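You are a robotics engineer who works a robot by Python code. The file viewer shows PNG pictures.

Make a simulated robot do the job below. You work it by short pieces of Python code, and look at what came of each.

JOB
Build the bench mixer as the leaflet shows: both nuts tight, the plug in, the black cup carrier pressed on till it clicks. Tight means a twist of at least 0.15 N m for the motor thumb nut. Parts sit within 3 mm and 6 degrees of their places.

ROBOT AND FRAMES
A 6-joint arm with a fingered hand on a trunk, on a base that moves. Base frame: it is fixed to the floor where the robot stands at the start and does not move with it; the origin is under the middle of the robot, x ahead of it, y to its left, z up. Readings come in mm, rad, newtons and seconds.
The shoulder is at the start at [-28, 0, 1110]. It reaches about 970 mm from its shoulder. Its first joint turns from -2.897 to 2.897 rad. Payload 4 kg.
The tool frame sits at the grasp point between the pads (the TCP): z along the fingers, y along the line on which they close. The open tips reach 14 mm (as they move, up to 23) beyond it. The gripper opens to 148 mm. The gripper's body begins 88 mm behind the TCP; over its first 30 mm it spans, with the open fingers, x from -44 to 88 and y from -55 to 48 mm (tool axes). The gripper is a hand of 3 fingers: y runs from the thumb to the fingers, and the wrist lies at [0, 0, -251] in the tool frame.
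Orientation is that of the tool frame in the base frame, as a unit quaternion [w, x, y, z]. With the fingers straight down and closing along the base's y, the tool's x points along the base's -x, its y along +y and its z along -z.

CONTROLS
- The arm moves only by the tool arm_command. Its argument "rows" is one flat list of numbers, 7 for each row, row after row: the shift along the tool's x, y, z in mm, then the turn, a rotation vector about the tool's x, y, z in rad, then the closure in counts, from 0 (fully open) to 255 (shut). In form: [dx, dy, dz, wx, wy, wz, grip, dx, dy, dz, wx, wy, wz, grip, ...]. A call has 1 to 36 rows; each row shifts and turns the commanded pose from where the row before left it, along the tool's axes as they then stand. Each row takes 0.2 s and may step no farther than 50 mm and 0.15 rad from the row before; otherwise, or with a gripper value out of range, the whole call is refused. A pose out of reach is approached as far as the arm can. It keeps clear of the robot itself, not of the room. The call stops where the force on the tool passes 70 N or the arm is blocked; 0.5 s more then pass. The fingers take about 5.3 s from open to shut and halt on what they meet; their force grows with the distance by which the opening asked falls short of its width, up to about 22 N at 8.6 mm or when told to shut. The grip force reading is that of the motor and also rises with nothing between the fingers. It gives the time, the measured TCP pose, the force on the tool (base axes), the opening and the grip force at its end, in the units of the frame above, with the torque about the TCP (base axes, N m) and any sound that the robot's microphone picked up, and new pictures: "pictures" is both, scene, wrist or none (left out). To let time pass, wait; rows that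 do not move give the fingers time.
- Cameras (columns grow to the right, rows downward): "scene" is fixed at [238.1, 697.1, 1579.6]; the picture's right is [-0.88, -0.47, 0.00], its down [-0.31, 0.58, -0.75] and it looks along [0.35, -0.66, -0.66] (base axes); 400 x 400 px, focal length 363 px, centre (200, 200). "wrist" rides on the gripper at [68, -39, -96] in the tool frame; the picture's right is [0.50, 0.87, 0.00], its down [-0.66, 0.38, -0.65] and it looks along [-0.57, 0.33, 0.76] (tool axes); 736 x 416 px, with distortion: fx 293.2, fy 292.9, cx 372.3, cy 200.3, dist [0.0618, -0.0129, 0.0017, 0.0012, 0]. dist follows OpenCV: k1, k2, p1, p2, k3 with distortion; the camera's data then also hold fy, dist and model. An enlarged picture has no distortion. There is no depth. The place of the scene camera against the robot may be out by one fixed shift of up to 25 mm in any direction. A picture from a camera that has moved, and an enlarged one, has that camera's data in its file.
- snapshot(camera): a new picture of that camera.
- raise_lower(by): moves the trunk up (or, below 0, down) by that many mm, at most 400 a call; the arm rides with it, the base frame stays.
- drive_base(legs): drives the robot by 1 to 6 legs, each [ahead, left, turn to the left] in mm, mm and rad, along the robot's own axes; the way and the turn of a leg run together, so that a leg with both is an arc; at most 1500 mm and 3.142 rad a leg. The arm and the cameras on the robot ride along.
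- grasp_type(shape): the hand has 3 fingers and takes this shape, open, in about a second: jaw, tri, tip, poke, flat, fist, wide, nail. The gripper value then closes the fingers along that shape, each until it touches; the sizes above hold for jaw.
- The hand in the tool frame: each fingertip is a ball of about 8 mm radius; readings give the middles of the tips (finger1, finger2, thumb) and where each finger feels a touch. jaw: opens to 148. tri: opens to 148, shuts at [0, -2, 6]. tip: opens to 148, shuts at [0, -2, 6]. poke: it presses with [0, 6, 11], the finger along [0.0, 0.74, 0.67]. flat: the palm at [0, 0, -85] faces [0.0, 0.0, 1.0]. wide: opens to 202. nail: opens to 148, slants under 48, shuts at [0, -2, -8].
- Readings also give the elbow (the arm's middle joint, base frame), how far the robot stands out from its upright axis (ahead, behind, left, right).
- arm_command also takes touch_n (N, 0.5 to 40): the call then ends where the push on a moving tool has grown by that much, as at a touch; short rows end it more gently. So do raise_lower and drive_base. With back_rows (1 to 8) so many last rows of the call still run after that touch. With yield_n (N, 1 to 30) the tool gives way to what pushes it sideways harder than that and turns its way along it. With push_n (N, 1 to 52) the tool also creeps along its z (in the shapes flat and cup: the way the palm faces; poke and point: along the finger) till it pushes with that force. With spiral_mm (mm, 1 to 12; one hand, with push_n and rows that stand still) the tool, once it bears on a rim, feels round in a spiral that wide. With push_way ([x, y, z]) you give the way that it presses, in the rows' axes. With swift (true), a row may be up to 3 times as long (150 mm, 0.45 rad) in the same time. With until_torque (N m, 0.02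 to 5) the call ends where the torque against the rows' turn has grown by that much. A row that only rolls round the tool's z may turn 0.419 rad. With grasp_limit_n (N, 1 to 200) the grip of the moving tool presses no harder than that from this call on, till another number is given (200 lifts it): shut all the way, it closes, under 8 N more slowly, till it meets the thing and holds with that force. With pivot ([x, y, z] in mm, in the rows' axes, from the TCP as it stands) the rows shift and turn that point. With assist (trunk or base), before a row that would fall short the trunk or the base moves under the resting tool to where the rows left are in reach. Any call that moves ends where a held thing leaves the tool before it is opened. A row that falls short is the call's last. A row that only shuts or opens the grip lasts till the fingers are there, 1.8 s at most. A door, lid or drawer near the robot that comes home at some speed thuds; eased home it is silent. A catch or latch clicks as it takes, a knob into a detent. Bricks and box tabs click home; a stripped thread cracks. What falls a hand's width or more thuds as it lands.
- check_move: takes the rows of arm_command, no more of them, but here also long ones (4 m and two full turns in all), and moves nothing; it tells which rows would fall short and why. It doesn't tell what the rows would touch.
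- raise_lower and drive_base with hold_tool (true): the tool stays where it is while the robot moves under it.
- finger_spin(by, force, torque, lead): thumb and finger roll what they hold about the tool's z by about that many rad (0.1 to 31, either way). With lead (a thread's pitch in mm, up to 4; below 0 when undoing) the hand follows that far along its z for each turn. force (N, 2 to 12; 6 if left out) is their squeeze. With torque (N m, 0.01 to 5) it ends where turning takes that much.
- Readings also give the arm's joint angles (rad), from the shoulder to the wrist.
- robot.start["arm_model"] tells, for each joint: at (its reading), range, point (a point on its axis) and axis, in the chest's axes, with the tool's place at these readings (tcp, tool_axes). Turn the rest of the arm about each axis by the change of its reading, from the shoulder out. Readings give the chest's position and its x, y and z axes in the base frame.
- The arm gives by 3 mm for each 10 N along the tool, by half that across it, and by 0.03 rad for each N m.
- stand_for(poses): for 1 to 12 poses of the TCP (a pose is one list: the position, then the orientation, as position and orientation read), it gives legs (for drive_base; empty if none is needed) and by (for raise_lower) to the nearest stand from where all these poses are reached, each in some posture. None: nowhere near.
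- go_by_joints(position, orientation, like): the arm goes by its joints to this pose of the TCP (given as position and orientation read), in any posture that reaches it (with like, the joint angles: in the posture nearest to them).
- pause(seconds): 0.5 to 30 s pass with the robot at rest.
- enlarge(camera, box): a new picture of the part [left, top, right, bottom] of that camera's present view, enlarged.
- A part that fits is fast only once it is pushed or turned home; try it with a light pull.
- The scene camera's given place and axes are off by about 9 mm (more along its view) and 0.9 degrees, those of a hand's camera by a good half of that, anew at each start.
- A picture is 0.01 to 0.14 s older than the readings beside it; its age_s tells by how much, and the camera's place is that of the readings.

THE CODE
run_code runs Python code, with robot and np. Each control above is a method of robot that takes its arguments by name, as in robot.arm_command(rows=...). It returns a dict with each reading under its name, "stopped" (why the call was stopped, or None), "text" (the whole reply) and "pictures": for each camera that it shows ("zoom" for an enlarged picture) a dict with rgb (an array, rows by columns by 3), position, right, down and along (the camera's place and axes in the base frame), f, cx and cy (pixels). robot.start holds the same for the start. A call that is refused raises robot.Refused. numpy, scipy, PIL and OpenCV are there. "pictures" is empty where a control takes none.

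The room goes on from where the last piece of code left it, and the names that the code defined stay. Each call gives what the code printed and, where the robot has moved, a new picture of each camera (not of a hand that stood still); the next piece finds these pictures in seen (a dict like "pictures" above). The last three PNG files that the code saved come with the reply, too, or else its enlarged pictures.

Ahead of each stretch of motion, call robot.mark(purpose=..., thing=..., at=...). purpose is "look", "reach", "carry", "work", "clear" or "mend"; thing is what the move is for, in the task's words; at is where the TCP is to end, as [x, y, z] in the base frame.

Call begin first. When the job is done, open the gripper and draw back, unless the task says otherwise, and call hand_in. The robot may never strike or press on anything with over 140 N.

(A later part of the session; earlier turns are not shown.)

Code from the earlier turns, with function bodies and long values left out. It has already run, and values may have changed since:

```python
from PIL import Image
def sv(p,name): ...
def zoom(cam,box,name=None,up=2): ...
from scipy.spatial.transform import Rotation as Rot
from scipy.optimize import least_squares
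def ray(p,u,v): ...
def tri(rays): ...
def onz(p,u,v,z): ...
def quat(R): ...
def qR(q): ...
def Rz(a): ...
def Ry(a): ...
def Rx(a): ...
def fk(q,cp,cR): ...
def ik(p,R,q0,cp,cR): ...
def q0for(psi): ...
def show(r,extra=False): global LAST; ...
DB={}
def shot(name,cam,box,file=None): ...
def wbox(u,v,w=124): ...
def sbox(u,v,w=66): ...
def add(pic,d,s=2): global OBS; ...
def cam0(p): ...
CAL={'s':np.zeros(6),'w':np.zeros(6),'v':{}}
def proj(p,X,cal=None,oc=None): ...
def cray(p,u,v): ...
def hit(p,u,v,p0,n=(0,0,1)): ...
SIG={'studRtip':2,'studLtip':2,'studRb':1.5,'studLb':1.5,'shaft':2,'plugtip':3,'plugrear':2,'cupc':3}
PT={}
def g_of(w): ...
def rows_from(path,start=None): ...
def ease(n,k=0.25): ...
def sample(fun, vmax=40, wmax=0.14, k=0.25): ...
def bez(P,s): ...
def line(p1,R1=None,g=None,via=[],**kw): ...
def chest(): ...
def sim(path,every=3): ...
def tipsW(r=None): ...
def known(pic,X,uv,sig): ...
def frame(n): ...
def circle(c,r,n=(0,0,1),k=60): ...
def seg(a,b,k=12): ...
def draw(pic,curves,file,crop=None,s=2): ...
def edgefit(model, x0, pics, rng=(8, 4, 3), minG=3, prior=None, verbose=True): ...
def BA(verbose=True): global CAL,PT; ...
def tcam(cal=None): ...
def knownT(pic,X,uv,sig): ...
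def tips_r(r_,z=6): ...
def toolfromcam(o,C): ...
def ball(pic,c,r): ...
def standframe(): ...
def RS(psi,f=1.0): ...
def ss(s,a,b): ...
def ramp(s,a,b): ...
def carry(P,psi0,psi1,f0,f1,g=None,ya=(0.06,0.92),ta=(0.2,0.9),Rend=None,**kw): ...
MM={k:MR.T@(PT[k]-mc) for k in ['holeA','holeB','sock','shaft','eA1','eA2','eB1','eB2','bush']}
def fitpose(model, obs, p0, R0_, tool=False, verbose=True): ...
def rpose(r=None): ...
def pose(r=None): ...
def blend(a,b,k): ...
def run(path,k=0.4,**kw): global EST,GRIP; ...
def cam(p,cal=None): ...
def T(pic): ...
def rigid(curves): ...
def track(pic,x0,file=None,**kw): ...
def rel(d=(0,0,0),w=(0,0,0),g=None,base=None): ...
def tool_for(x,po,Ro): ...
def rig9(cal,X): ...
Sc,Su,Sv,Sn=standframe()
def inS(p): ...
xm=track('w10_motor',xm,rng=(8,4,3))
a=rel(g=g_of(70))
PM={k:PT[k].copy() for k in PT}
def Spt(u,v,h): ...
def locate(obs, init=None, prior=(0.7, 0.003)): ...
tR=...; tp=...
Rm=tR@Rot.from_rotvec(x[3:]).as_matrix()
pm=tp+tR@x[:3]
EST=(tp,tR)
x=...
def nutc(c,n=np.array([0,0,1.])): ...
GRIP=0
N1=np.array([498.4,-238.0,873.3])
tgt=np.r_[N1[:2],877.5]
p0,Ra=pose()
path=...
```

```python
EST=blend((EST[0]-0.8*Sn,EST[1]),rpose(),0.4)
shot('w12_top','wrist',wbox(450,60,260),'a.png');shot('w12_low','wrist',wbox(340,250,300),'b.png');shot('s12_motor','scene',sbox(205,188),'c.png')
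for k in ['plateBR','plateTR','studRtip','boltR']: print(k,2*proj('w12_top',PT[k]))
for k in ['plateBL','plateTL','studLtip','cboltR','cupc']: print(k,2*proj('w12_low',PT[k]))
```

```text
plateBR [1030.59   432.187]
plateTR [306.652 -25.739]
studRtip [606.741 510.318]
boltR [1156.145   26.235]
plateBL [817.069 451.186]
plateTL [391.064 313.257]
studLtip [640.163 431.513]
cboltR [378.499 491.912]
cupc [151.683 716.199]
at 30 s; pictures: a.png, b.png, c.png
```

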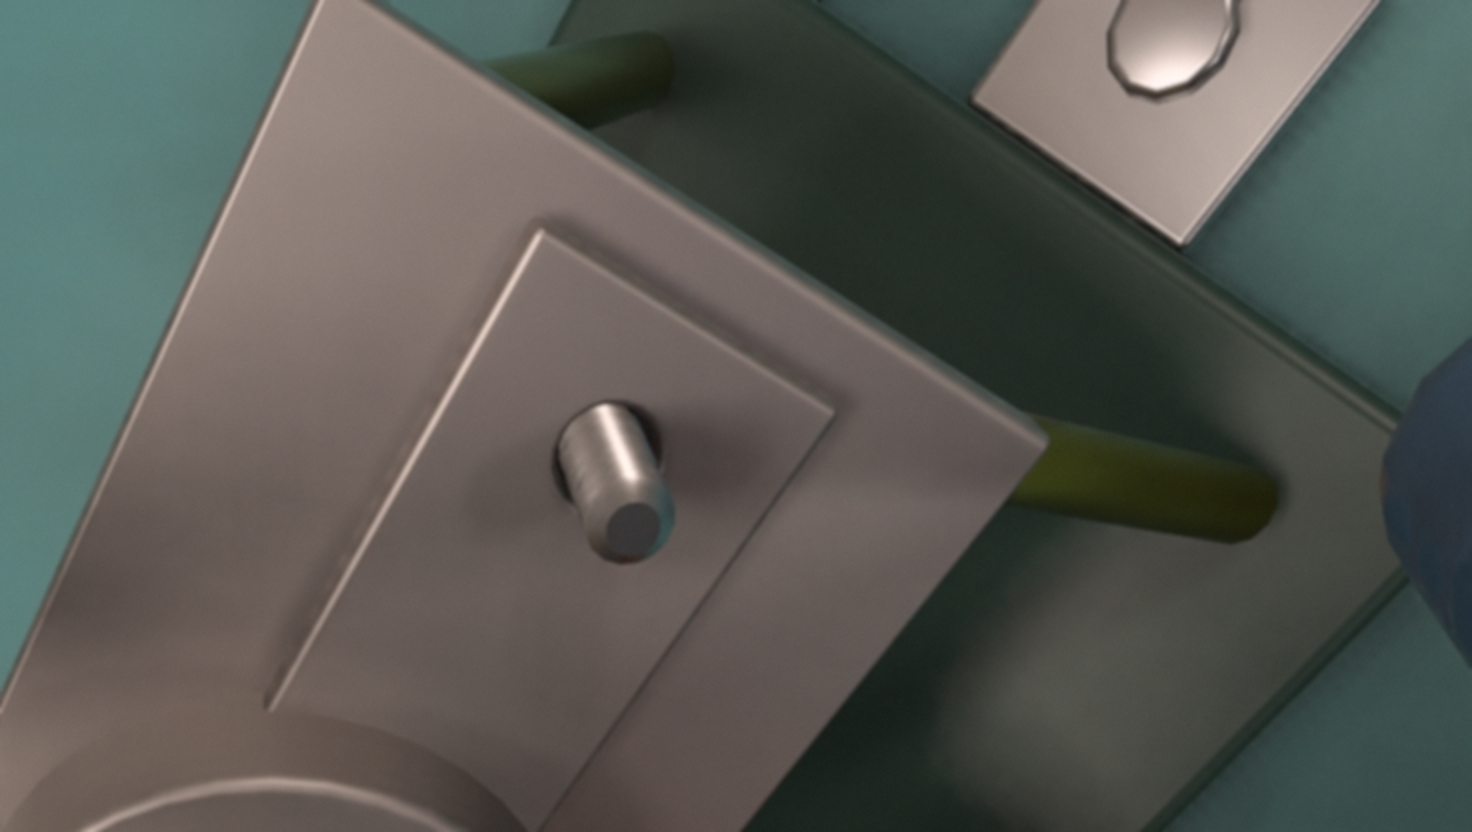

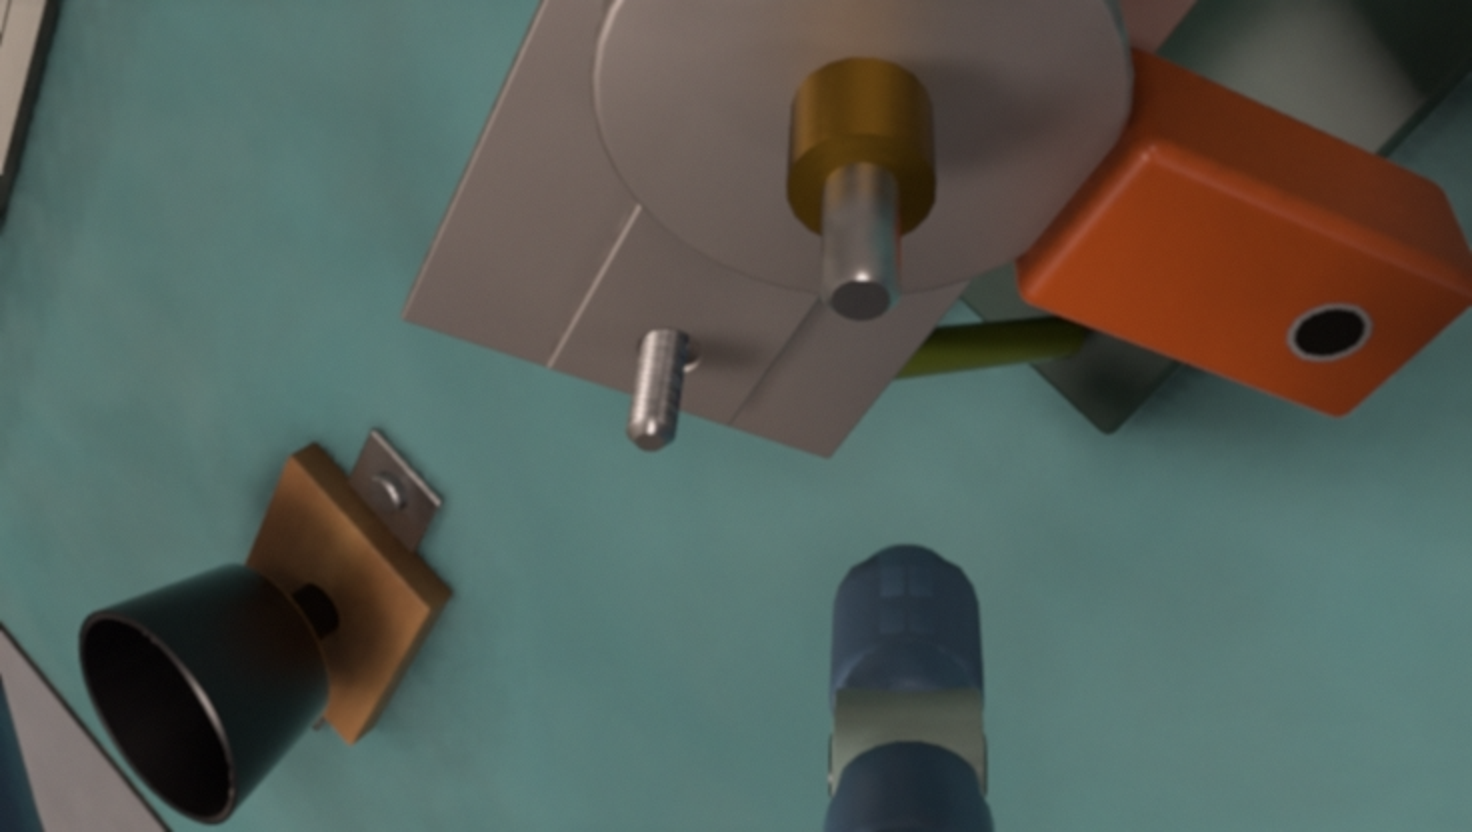

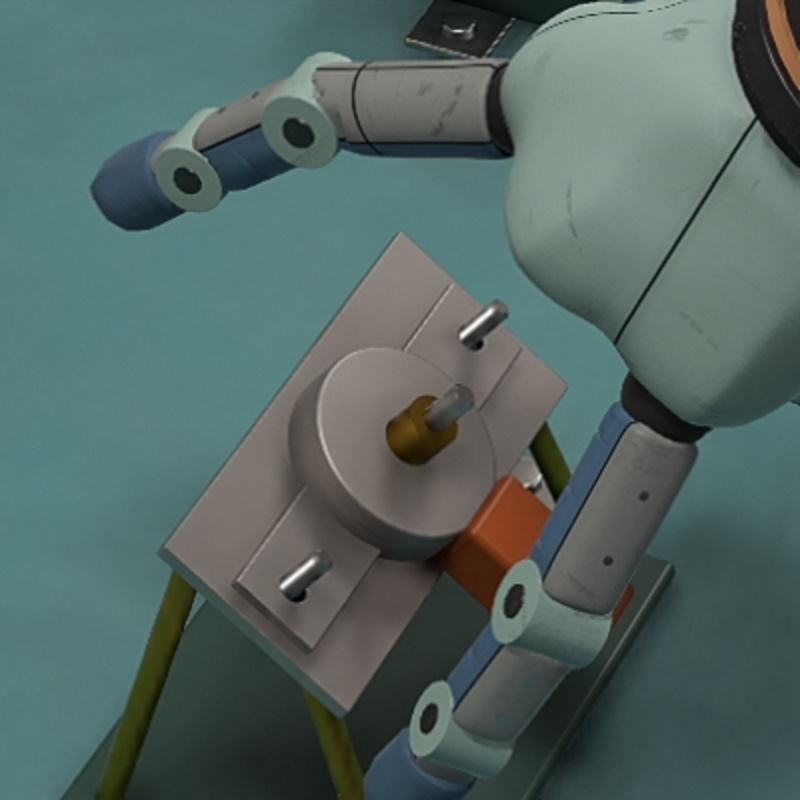

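```python
add('w12_top',{'plateBR':(1050,441),'plateTR':(328,-24),'boltR':(1173,30),'studRtip':(633,530)})
add('w12_low',{'plateTL':(402,319),'plateBL':(829,459),'cboltR':(385,492),'cupc':(157,717),'studLtip':(650,439)})
SIG['studRtip']=1.2;SIG['studLtip']=1.2
BA(False)
Sc,Su,Sv,Sn=standframe();SYAW=np.degrees(np.arctan2(-Sv[0],Sv[1]));print(Sc,np.degrees(np.arccos(Sn[2])),SYAW)
for k in ['studRtip','studLtip']: print(k,inS(PT[k]))
print(PT['nut1'],PT['nut2'],PT['cupc']);PM={k:PT[k].copy() for k in PT}
tp,tR=toolfromcam(*cam(DB['w12_top']));print(tp-pose()[0],Rot.from_matrix(tR@pose()[1].T).as_rotvec()*1000);EST=(tp,tR)
N1=PT['nut1'].copy();tgt=N1+[0,0,4.2]
p0,Ra=pose()
path=carry([p0+120*Sn,tgt+[0,0,200],tgt],90,0,1,0,g=lambda s:0 if s<0.04 else g_of(40),ya=(0.15,0.85),ta=(0.05,0.58),vmax=27,wmax=0.11,k=0.22)
print(len(path))
robot.mark(purpose='reach',thing='right thumb nut',at=list(map(float,tgt)))
r=run(path)
shot('w13_nut','wrist',wbox(376,160,260),'a.png');shot('s13_nut','scene',sbox(266,155),'b.png')
```

```text
cost 56.510080588960456 n 200
scene [-8.132  1.791 21.223 -0.022  0.001  0.011] [2.096 1.541 1.833 0.001 0.002 0.001]
wrist [-1.161  1.28   2.593] [ 9.078 -3.24   2.233] [0.37  0.479 0.726] [1.523 1.51  1.832]
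[577.828  52.843 934.392] 35.607620094868146 1.8490127462466226
studRtip [  0.191 -45.088  15.58 ]
studLtip [ 0.177 45.116 15.862]
[ 498.366 -238.089  873.486] [451.602 331.003 873.556] [628.924 325.783 910.743]
[-0.373  0.191 -0.027] [-0.509 -0.688 -0.096]
26
time_s: 36.1
position: [498.6, -239.3, 876.5]
orientation: [0.002, -0.02, 1.0, -0.001]
wrist_force: [0.4, -0.3, -0.1]
torque: [-0.01, 0.01, 0.02]
gripper_width: 38.8
grasp_force: 0.0
fingertips: [[24.4, 14.2, 5.7], [-23.9, 14.0, 6.5], [0.6, -28.8, 6.1]]
joint angles: [0.262, 0.342, 0.0, 2.22, 0.084, 0.436, -1.946]
joints allow a turn about the tool's z of: [4.887, -1.047]
stopped: None
err [ 0.2 -1.2 -1.2] [-1.9 -4.   7.7]
at 36 s; pictures: scene, wrist, a.png, b.png
```

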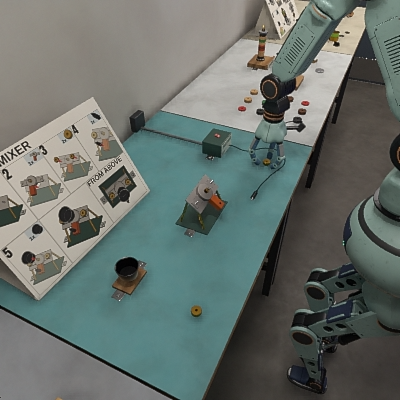

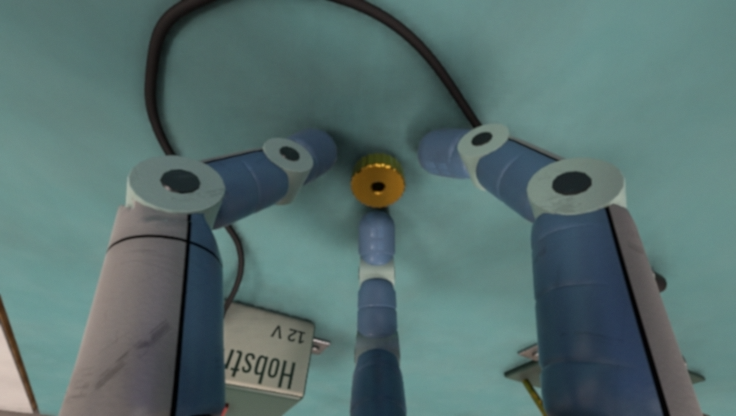

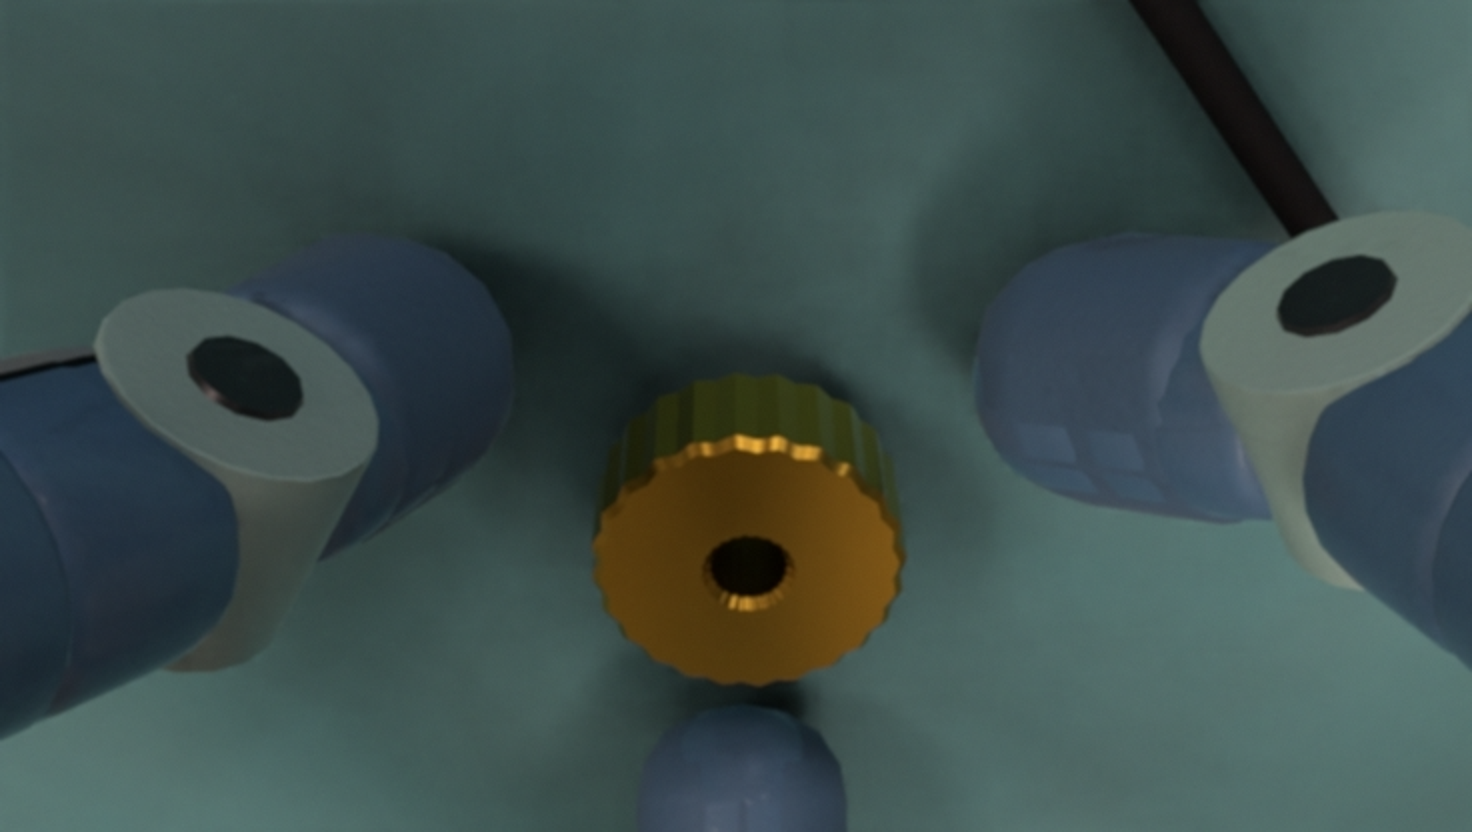

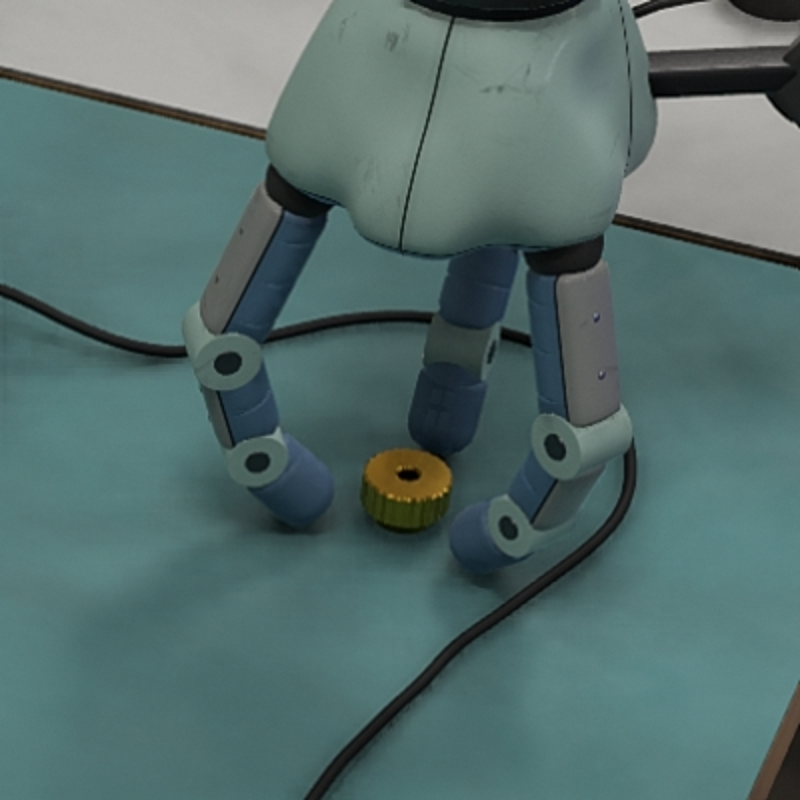

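```python
zt=pose()[0][2]-N1[2]
c=hit(T('w13_nut'),748/2,572/2,zt);print(zt,c)
x=edgefit(lambda x,pic:[circle([x[0],x[1],zt+0.3],x[2],k=120)],[c[0],c[1],11.4],['w13_nutT'],rng=(5,4))
NR=x[2]
a=rel([c[0],c[1],zt-2.6],g=GRIP);b=rel(g=255,base=a)
r=run([a,b,b,b],grasp_limit_n=8)
shot('w14_nut','wrist',wbox(376,160,260),'a.png');shot('s14_nut','scene',sbox(266,155),'b.png')
```

```text
3.725754702533891 [-0.394  1.132  3.726]
fit [-0.232  1.091 11.525] n 121 med 0.7 inl 0.66
time_s: 37.9
position: [499.5, -237.2, 875.8]
orientation: [0.002, -0.02, 1.0, -0.001]
wrist_force: [0.4, -0.4, 0.3]
mean force: [0.2, -0.24, 0.0]
torque: [0.01, 0.02, -0.02]
gripper_width: 19.1
grasp_force: 8.2
fingertips: [[13.5, 8.3, 6.2], [-14.5, 7.0, 6.2], [0.3, -17.3, 6.0]]
touch: [[8.9, 5.0, 5.6], [-10.3, 5.1, 6.1], [0.1, -11.3, 5.1]]
joint angles: [0.258, 0.346, 0.0, 2.22, 0.084, 0.433, -1.943]
joints allow a turn about the tool's z of: [4.887, -1.047]
stopped: None
err [ 0.7  0.2 -0.3] [-1.2 -2.4  4.6]
at 38 s; pictures: scene, wrist, a.png, b.png
```

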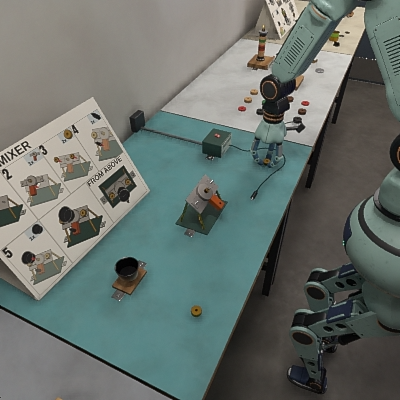

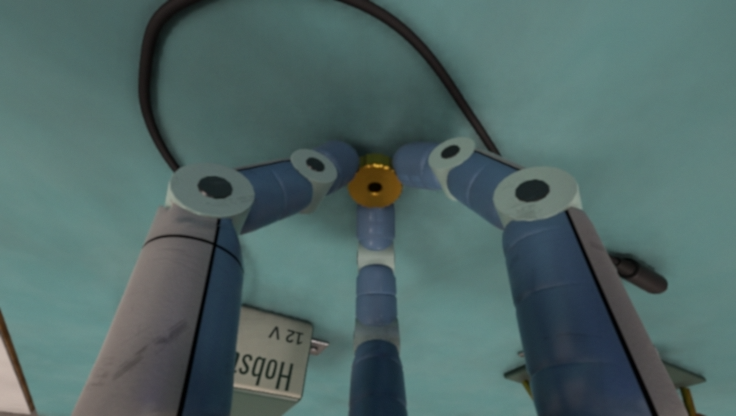

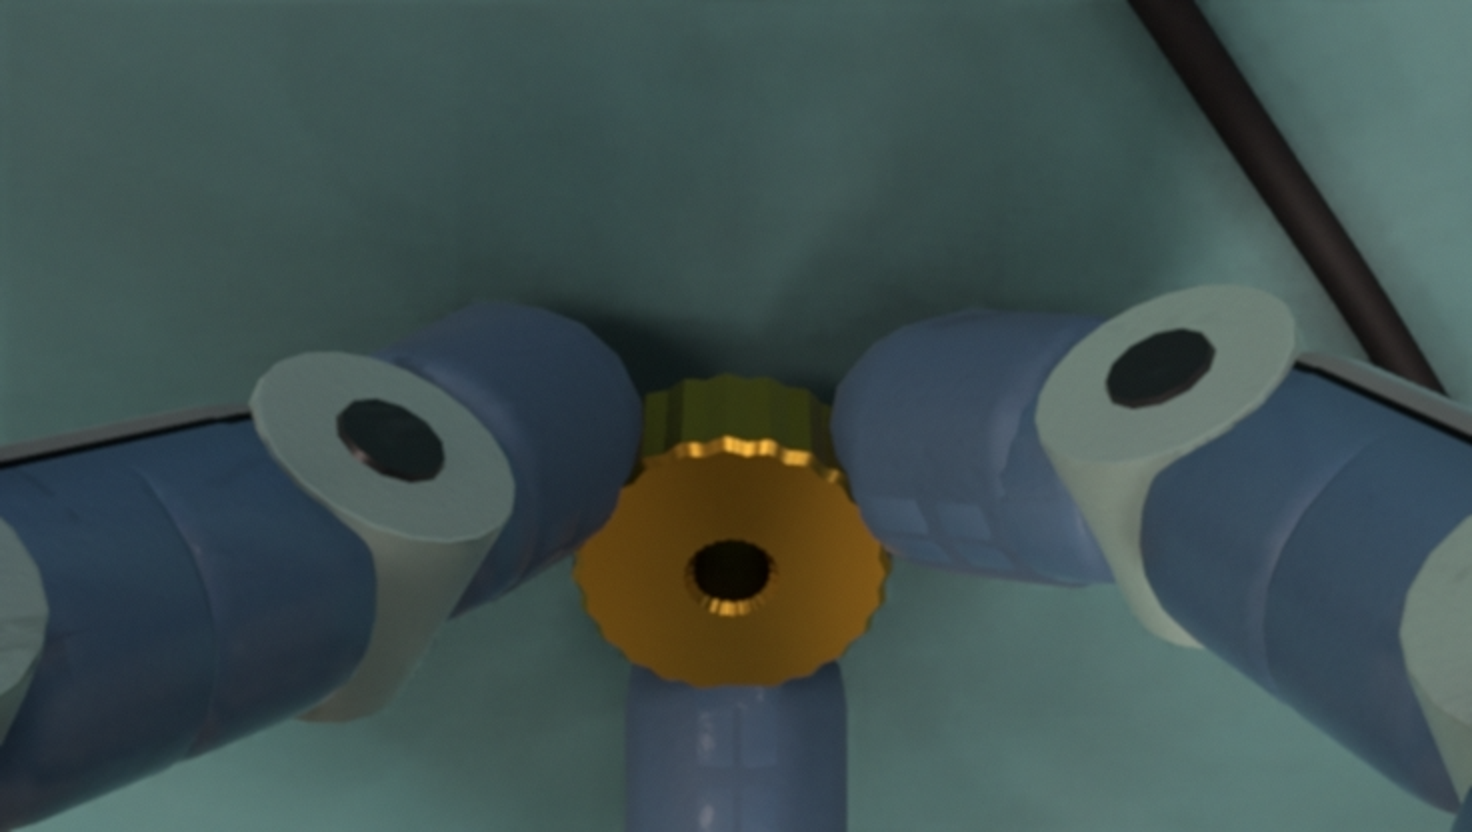

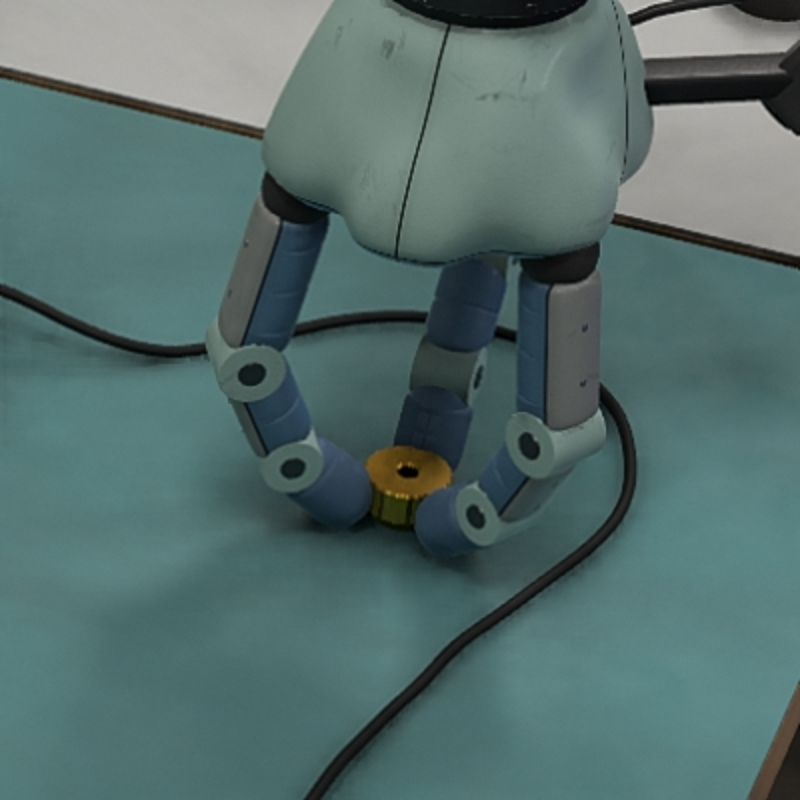

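```python
p0,Ra=pose()
pre=Spt(0.1,-45.1,51)
path=carry([p0+[0,0,150],pre+95*Sn,pre],0,0,0,1,ta=(0.35,0.97),vmax=26,wmax=0.07,k=0.25)
print(len(path));sim(path,2);print(robot.check_move(rows=rows_from(path))['text'])
robot.mark(purpose='carry',thing='right thumb nut',at=list(map(float,Spt(0.1,-45.1,30))))
r=run(path)
shot('w15_nut','wrist',wbox(376,150,260),'a.png');shot('s15_nut','scene',sbox(208,180),'b.png');shot('w15_all','wrist',wbox(376,170,520),'c.png')
```

```text
20
0 [ 499. -237.  882.] [ 0.26  0.33  0.    2.22  0.08  0.45 -1.94] 0.0 0.34 0.02
2 [ 499. -233.  909.] [ 0.25  0.26  0.    2.22  0.07  0.52 -1.92] 0.0 0.35 0.04
4 [ 499. -213.  951.] [ 0.2   0.16  0.    2.21  0.05  0.63 -1.84] 0.0 0.36 0.06
6 [ 500. -176.  985.] [ 0.1   0.08  0.    2.19  0.02  0.73 -1.72] 0.0 0.38 0.06
8 [ 502. -131. 1007.] [-0.02  0.01  0.    2.2  -0.01  0.73 -1.58] 0.0 0.36 0.08
10 [ 507.  -89. 1016.] [-0.16 -0.06  0.    2.27 -0.08  0.6  -1.39] 0.0 0.3 0.1
12 [ 512.  -58. 1018.] [-0.27 -0.09  0.    2.34 -0.26  0.45 -1.13] 0.0 0.22 0.15
14 [ 519.  -30. 1013.] [-0.38 -0.08  0.    2.41 -0.69  0.32 -0.62] 0.0 0.16 0.3
16 [ 531.   -5. 1000.] [-0.48 -0.02  0.    2.45 -1.45  0.29  0.21] 0.0 0.12 0.42
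18 [546.   6. 981.] [-0.49  0.07  0.    2.44 -1.82  0.33  0.6 ] 0.0 0.13 0.1
19 [550.   7. 976.] [-0.49  0.09  0.    2.43 -1.86  0.33  0.64] 0.0 0.13 0.04
every row is in reach
fingertips at the last pose, as now bent (base frame): [[542.0, 14.0, 963.0], [565.0, 15.0, 980.0], [554.0, -11.0, 971.0]]
time_s: 42.3
position: [550.0, 5.6, 976.4]
orientation: [0.305, -0.013, 0.952, 0.007]
wrist_force: [0.3, -0.4, -0.7]
torque: [0.0, -0.02, 0.0]
gripper_width: 19.1
grasp_force: 8.3
fingertips: [[13.8, 8.3, 5.2], [-14.5, 7.0, 6.2], [-0.1, -17.5, 5.4]]
touch: [[8.8, 5.8, 6.0], [-9.9, 4.8, 5.6], [0.4, -11.6, 4.0]]
joint angles: [-0.478, 0.093, 0.0, 2.429, -1.862, 0.318, 0.639]
joints allow a turn about the tool's z of: [2.269, -3.665]
stopped: None
err [ 0.5 -1.2  0.6] [ 5.4  1.5 -3.2]
at 42 s; pictures: scene, wrist, a.png, b.png, c.png
```

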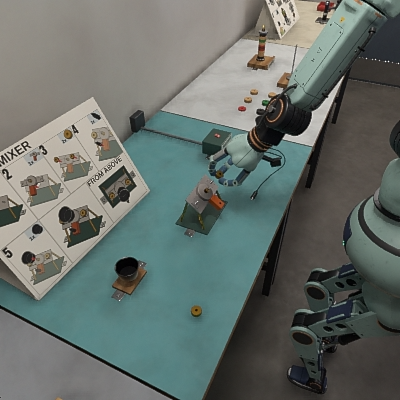

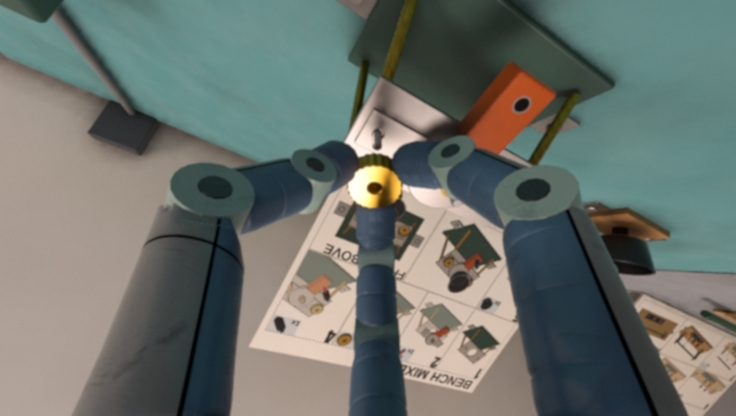

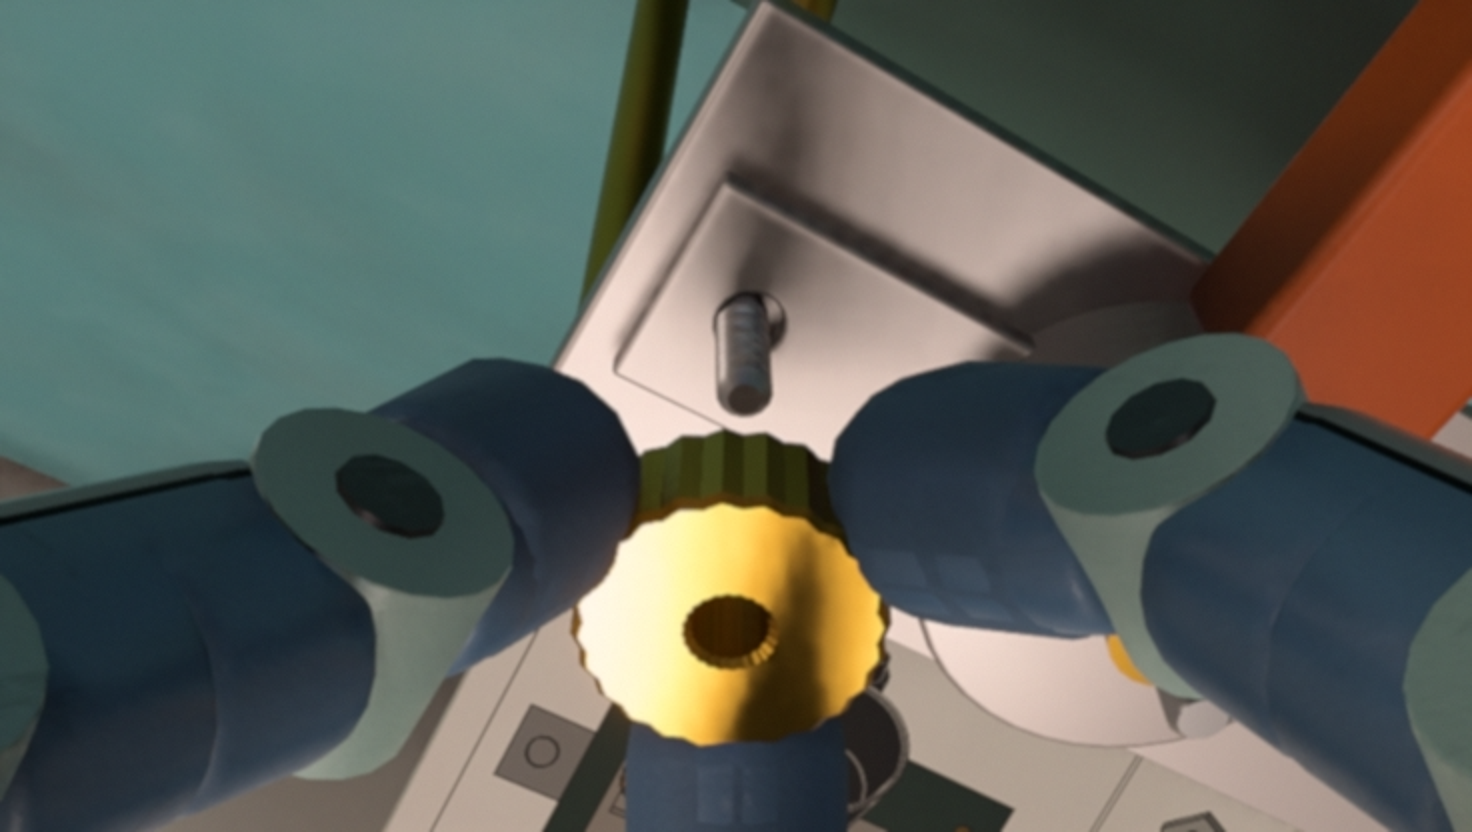

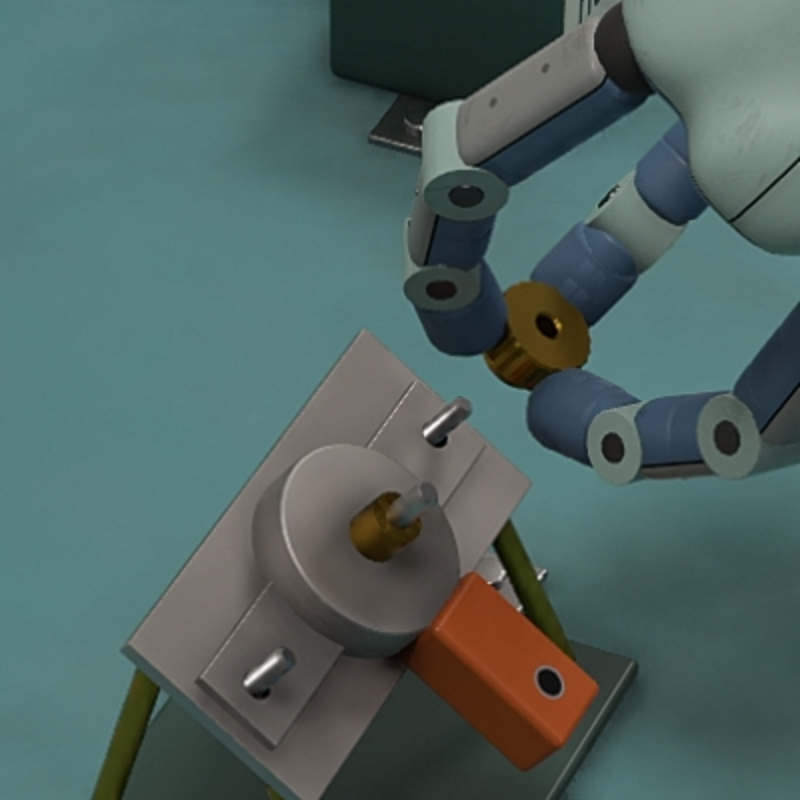

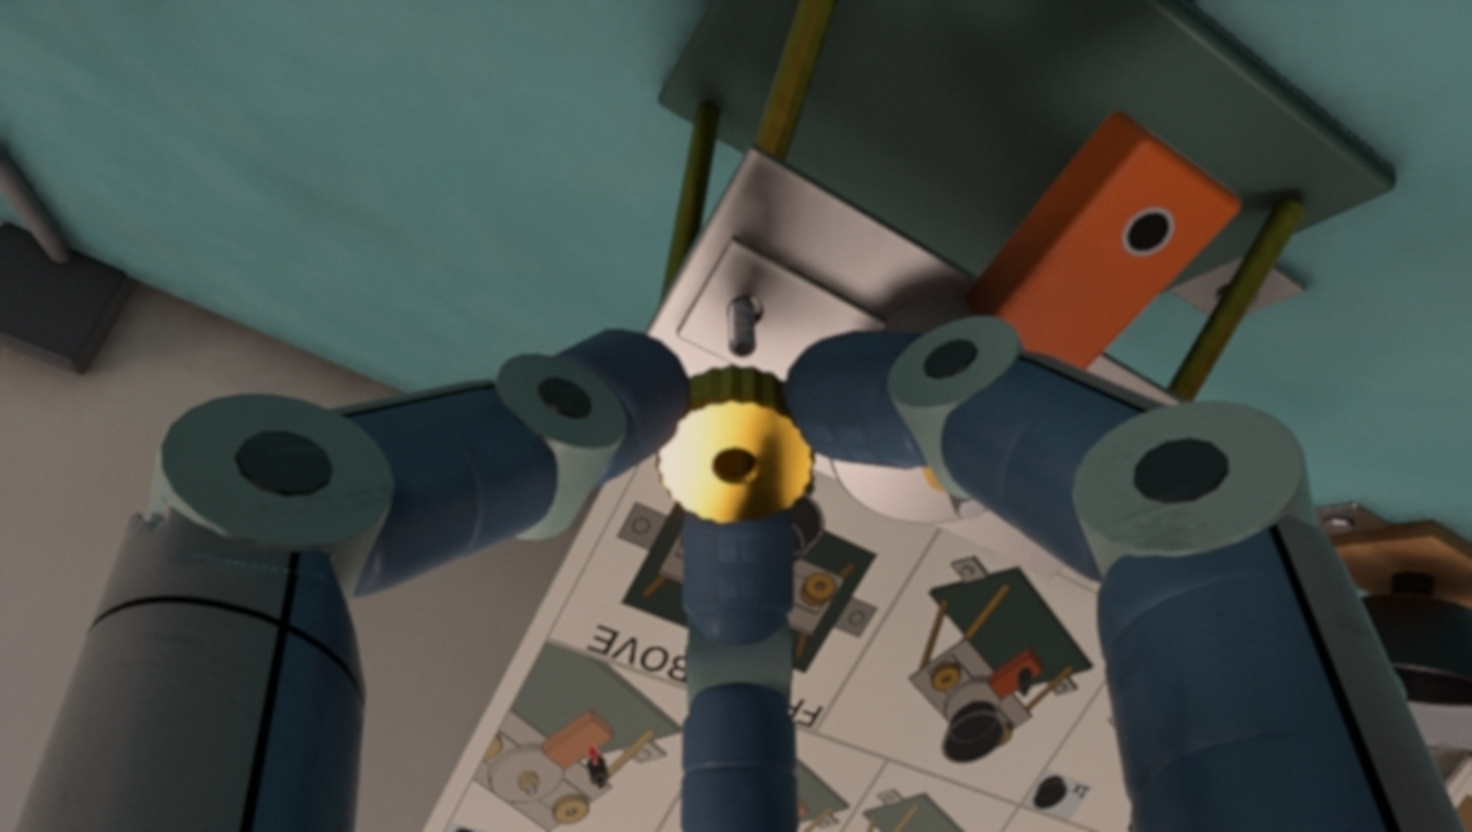

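```python
def setview(view,pic,tp,tR):
    mo,mC=tcam();CAL['v'].pop(view,None);o,C=cam(DB[pic])
    CAL['v'][view]=np.r_[tp+tR@mo-o,Rot.from_matrix(tR@mC@C.T).as_rotvec()]
tp,tR=locate({'w15_nut':{'studRtip':(745,398),'plateBR':(767,1)},'w15_all':{'cboltR':(1336,521)}})
setview('w15','w15_nut',tp,tR)
print('tool',inS(tp),np.degrees(Rot.from_matrix(RS(0).T@tR).as_rotvec()))
c,e=tri([cray('w15_nut',731/2,632/2),cray('s15_nut',548/2,324/2)]);print(inS(c),e,tR.T@(c-tp))
print('stud in scene',2*proj('s15_nut',PT['studRtip']))
def arc(c,r,n,ref,a0,a1,k=30):
    n=n/np.linalg.norm(n);a=ref-n*(ref@n);a/=np.linalg.norm(a);b=np.cross(n,a);t=np.radians(np.linspace(a0,a1,k));return c+r*(np.outer(np.cos(t),a)+np.outer(np.sin(t),b))
def nutmodel(x,pic):
    c=x[:3];n=Sn+x[3]*Su+x[4]*Sv;n/=np.linalg.norm(n);ref=cam(DB[pic])[0]-c
    if DB[pic]['cam']=='scene': return [circle(c-0.3*n,11.5,n,k=40),circle(c,3.2,n,k=20)]
    return [arc(c-0.3*n,11.5,n,ref,-35,35),arc(c-0.3*n,11.5,n,ref,85,275,80),arc(c-8.8*n,11.6,n,ref,-32,32),circle(c,3.4,n,k=40)]
x=edgefit(nutmodel,np.r_[c,0,0],['w15_nut','s15_nut'],rng=(4,3));print(inS(x[:3]),np.degrees(x[3:]))
draw('w15_nut',nutmodel(x,'w15_nut'),'a.png',crop=[450,250,1050,800]);draw('s15_nut',nutmodel(x,'s15_nut')+[PT['studRtip']],'b.png',s=4,crop=[750,450,1350,1000])
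p=shot('w15_leaf','wrist',wbox(390,330,300));Image.fromarray(p['rgb'][::-1,::-1]).save('c.png')
```

```text
loc [ 0.61 -0.34  0.22] [ 1.2 -1.4  1. ] [ 1.2 -1.  -0.6  0.3  0.1  1.5  0.9 -0.5  0.3  0.4 -0.5  0.3]
tool [ -0.797 -45.945  50.93 ] [-0.142 -0.053  0.124]
[ -0.879 -46.595  49.187] [0.1, 0.1] [-0.082 -0.654  1.742]
stud in scene [463.613 405.62 ]
fit [551.779   5.616 974.833  -0.062  -0.009] n 243 med 0.82 inl 0.6
[ -1.14  -46.362  48.926] [-3.569 -0.533]
at 42 s; pictures: a.png, b.png, c.png
```

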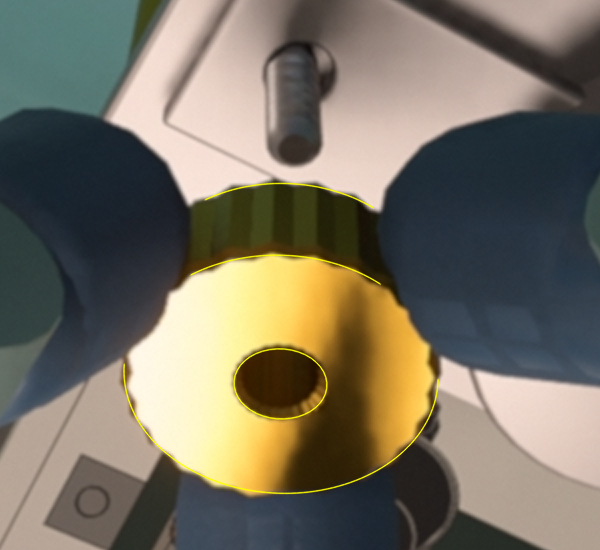

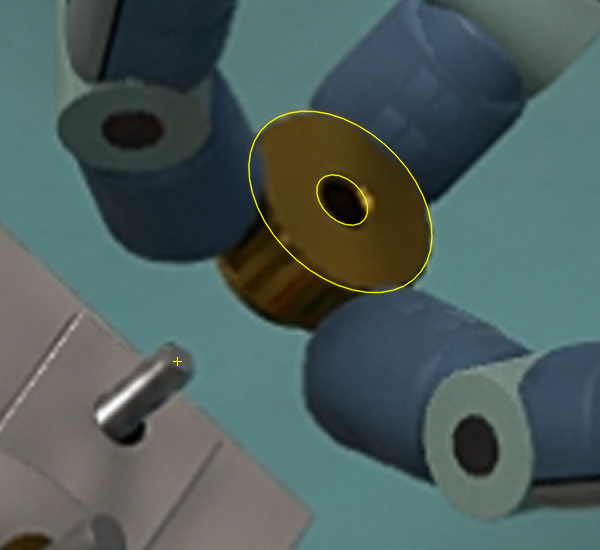

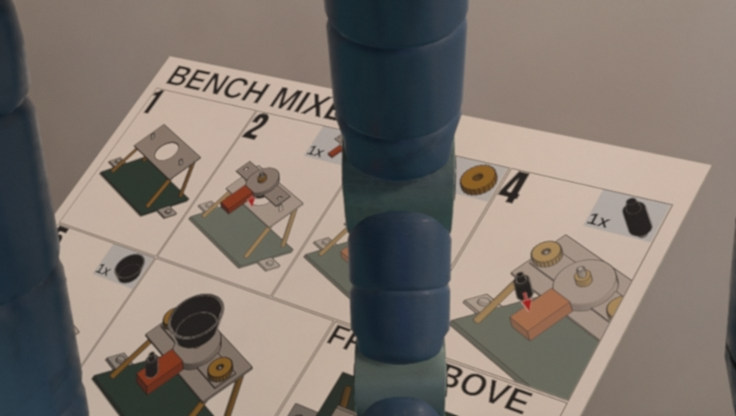

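```python
EST=(tp,tR)
nt=np.array([-0.1,-0.6,1.8]);Rt=RS(0)
path=[(Spt(0.1,-45.1,h)-Rt@nt,Rt,255) for h in [45,40,36,33,31,30,29,28,27,26,25,24]]
r=run(path,touch_n=2.5)
print(inS(pose()[0]))
shot('w16_nut','wrist',wbox(376,150,260),'a.png');shot('s16_nut','scene',sbox(208,180),'b.png')
```

```text
time_s: 45.0
position: [563.8, 8.3, 957.2]
orientation: [0.306, -0.014, 0.952, 0.004]
wrist_force: [0.1, -0.1, -0.8]
torque: [0.03, 0.06, 0.01]
gripper_width: 18.4
grasp_force: 8.3
fingertips: [[14.6, 8.1, 6.2], [-14.5, 7.0, 6.2], [-0.1, -16.1, 6.0]]
touch: [[8.4, 6.4, 6.1], [-10.0, 3.6, 6.4], [-0.9, -11.9, 6.4]]
joint angles: [-0.463, 0.173, 0.0, 2.402, -2.025, 0.337, 0.794]
joints allow a turn about the tool's z of: [2.269, -3.84]
stopped: None
err [-0.3  0.4  1.9] [-0.9 -0.5 -3.2]
[ -0.165 -44.327  26.497]
at 45 s; pictures: scene, wrist, a.png, b.png
```

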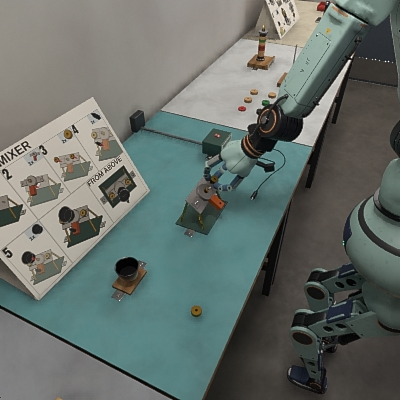

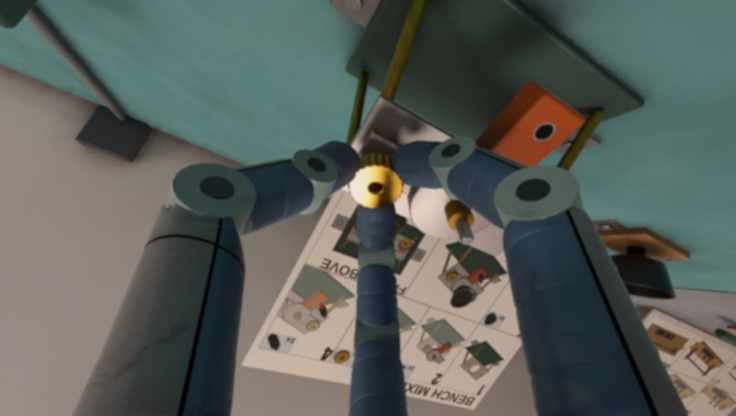

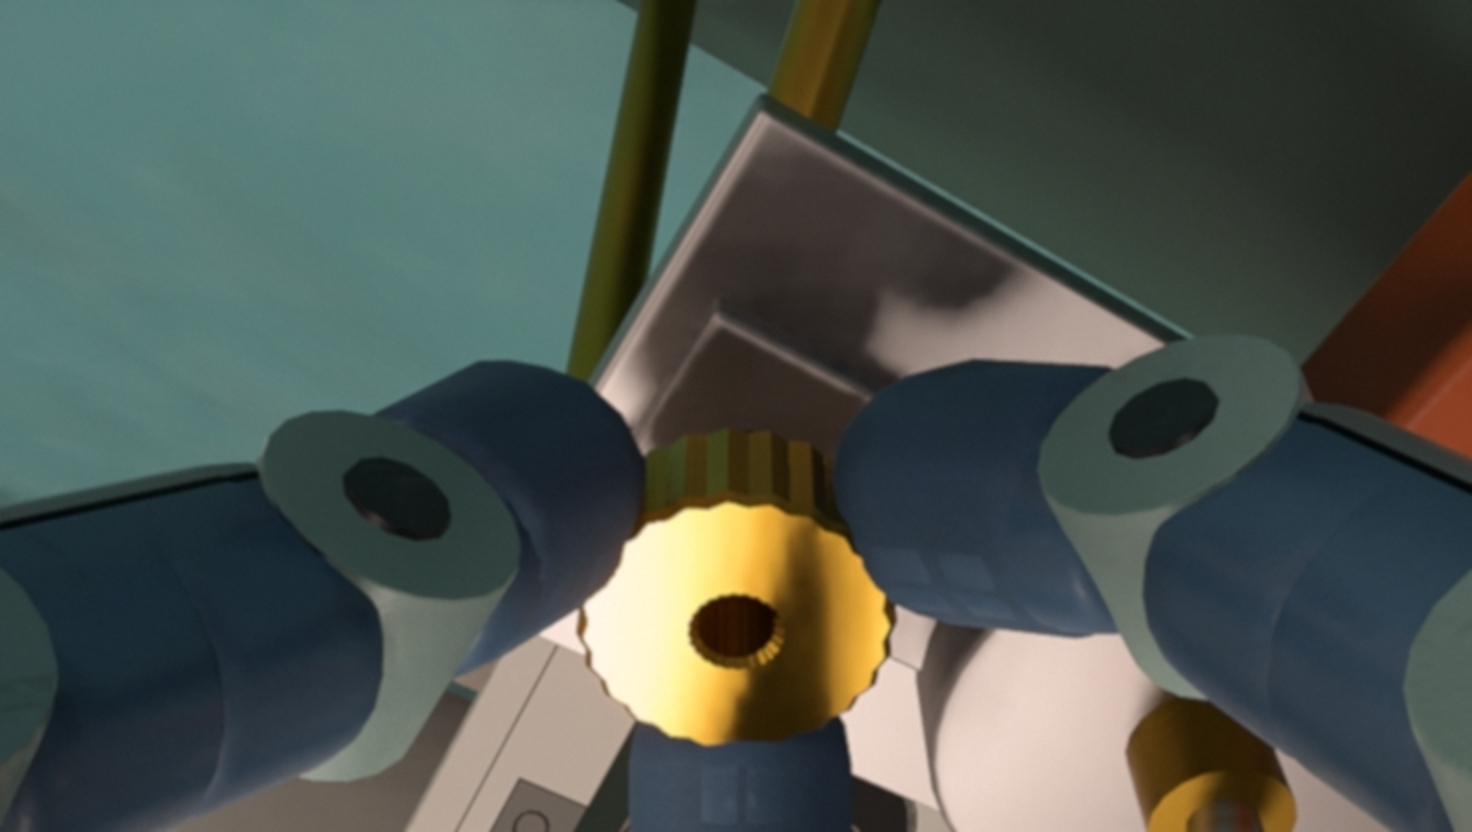

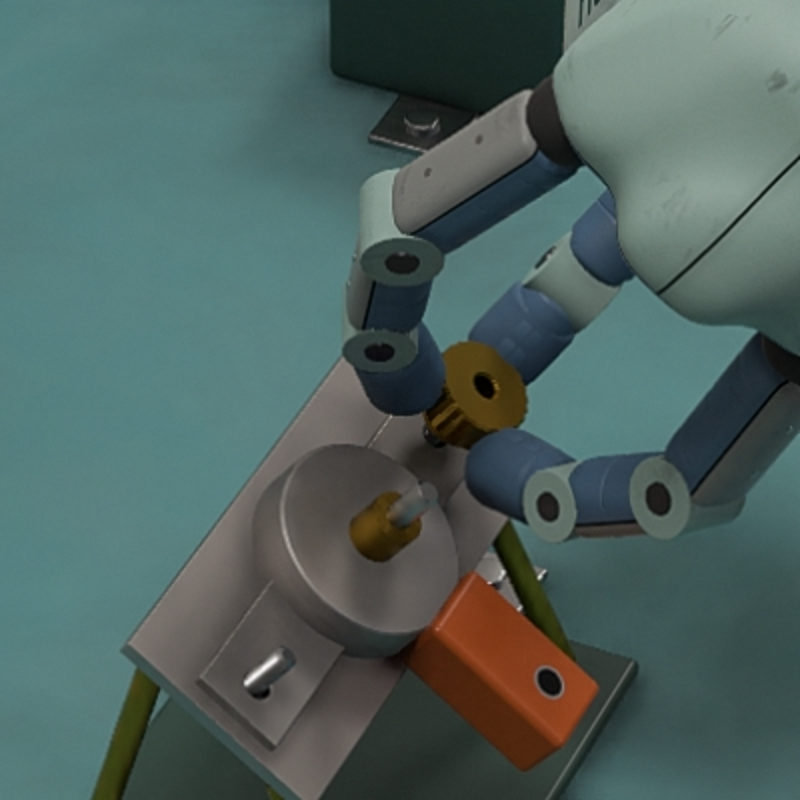

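```python
path=[rel([0,0,d]) for d in np.arange(0.6,5.5,0.6)]
r=run(path,touch_n=2.5)
print(inS(pose()[0]))
shot('w17_nut','wrist',wbox(376,150,260),'a.png');shot('s17_nut','scene',sbox(208,180),'b.png')
```

```text
time_s: 47.3
position: [567.2, 7.3, 951.8]
orientation: [0.307, -0.014, 0.952, 0.004]
wrist_force: [2.2, -0.4, 0.1]
torque: [-0.03, -0.04, 0.02]
gripper_width: 18.4
grasp_force: 8.0
fingertips: [[14.6, 8.1, 6.2], [-14.5, 8.1, 5.9], [-0.1, -16.1, 6.0]]
touch: [[9.0, 6.8, 5.9], [-9.7, 5.0, 6.3], [0.4, -11.5, 6.6]]
joint angles: [-0.461, 0.187, 0.0, 2.398, -2.054, 0.34, 0.824]
joints allow a turn about the tool's z of: [2.094, -3.84]
stopped in row 9: the force on the tool changed by as much as was asked; the commanded pose now lies on the row's line, as far along as the tool got
stopped: stopped in row 9: the force on the tool changed by as much as was asked; the commanded pose now lies on the row's line, as far along as the tool got
err [ 0.1 -0.8  0.2] [-0.5 -2.2 -1.9]
[ -0.305 -45.177  21.194]
at 47 s; pictures: scene, wrist, a.png, b.png
```

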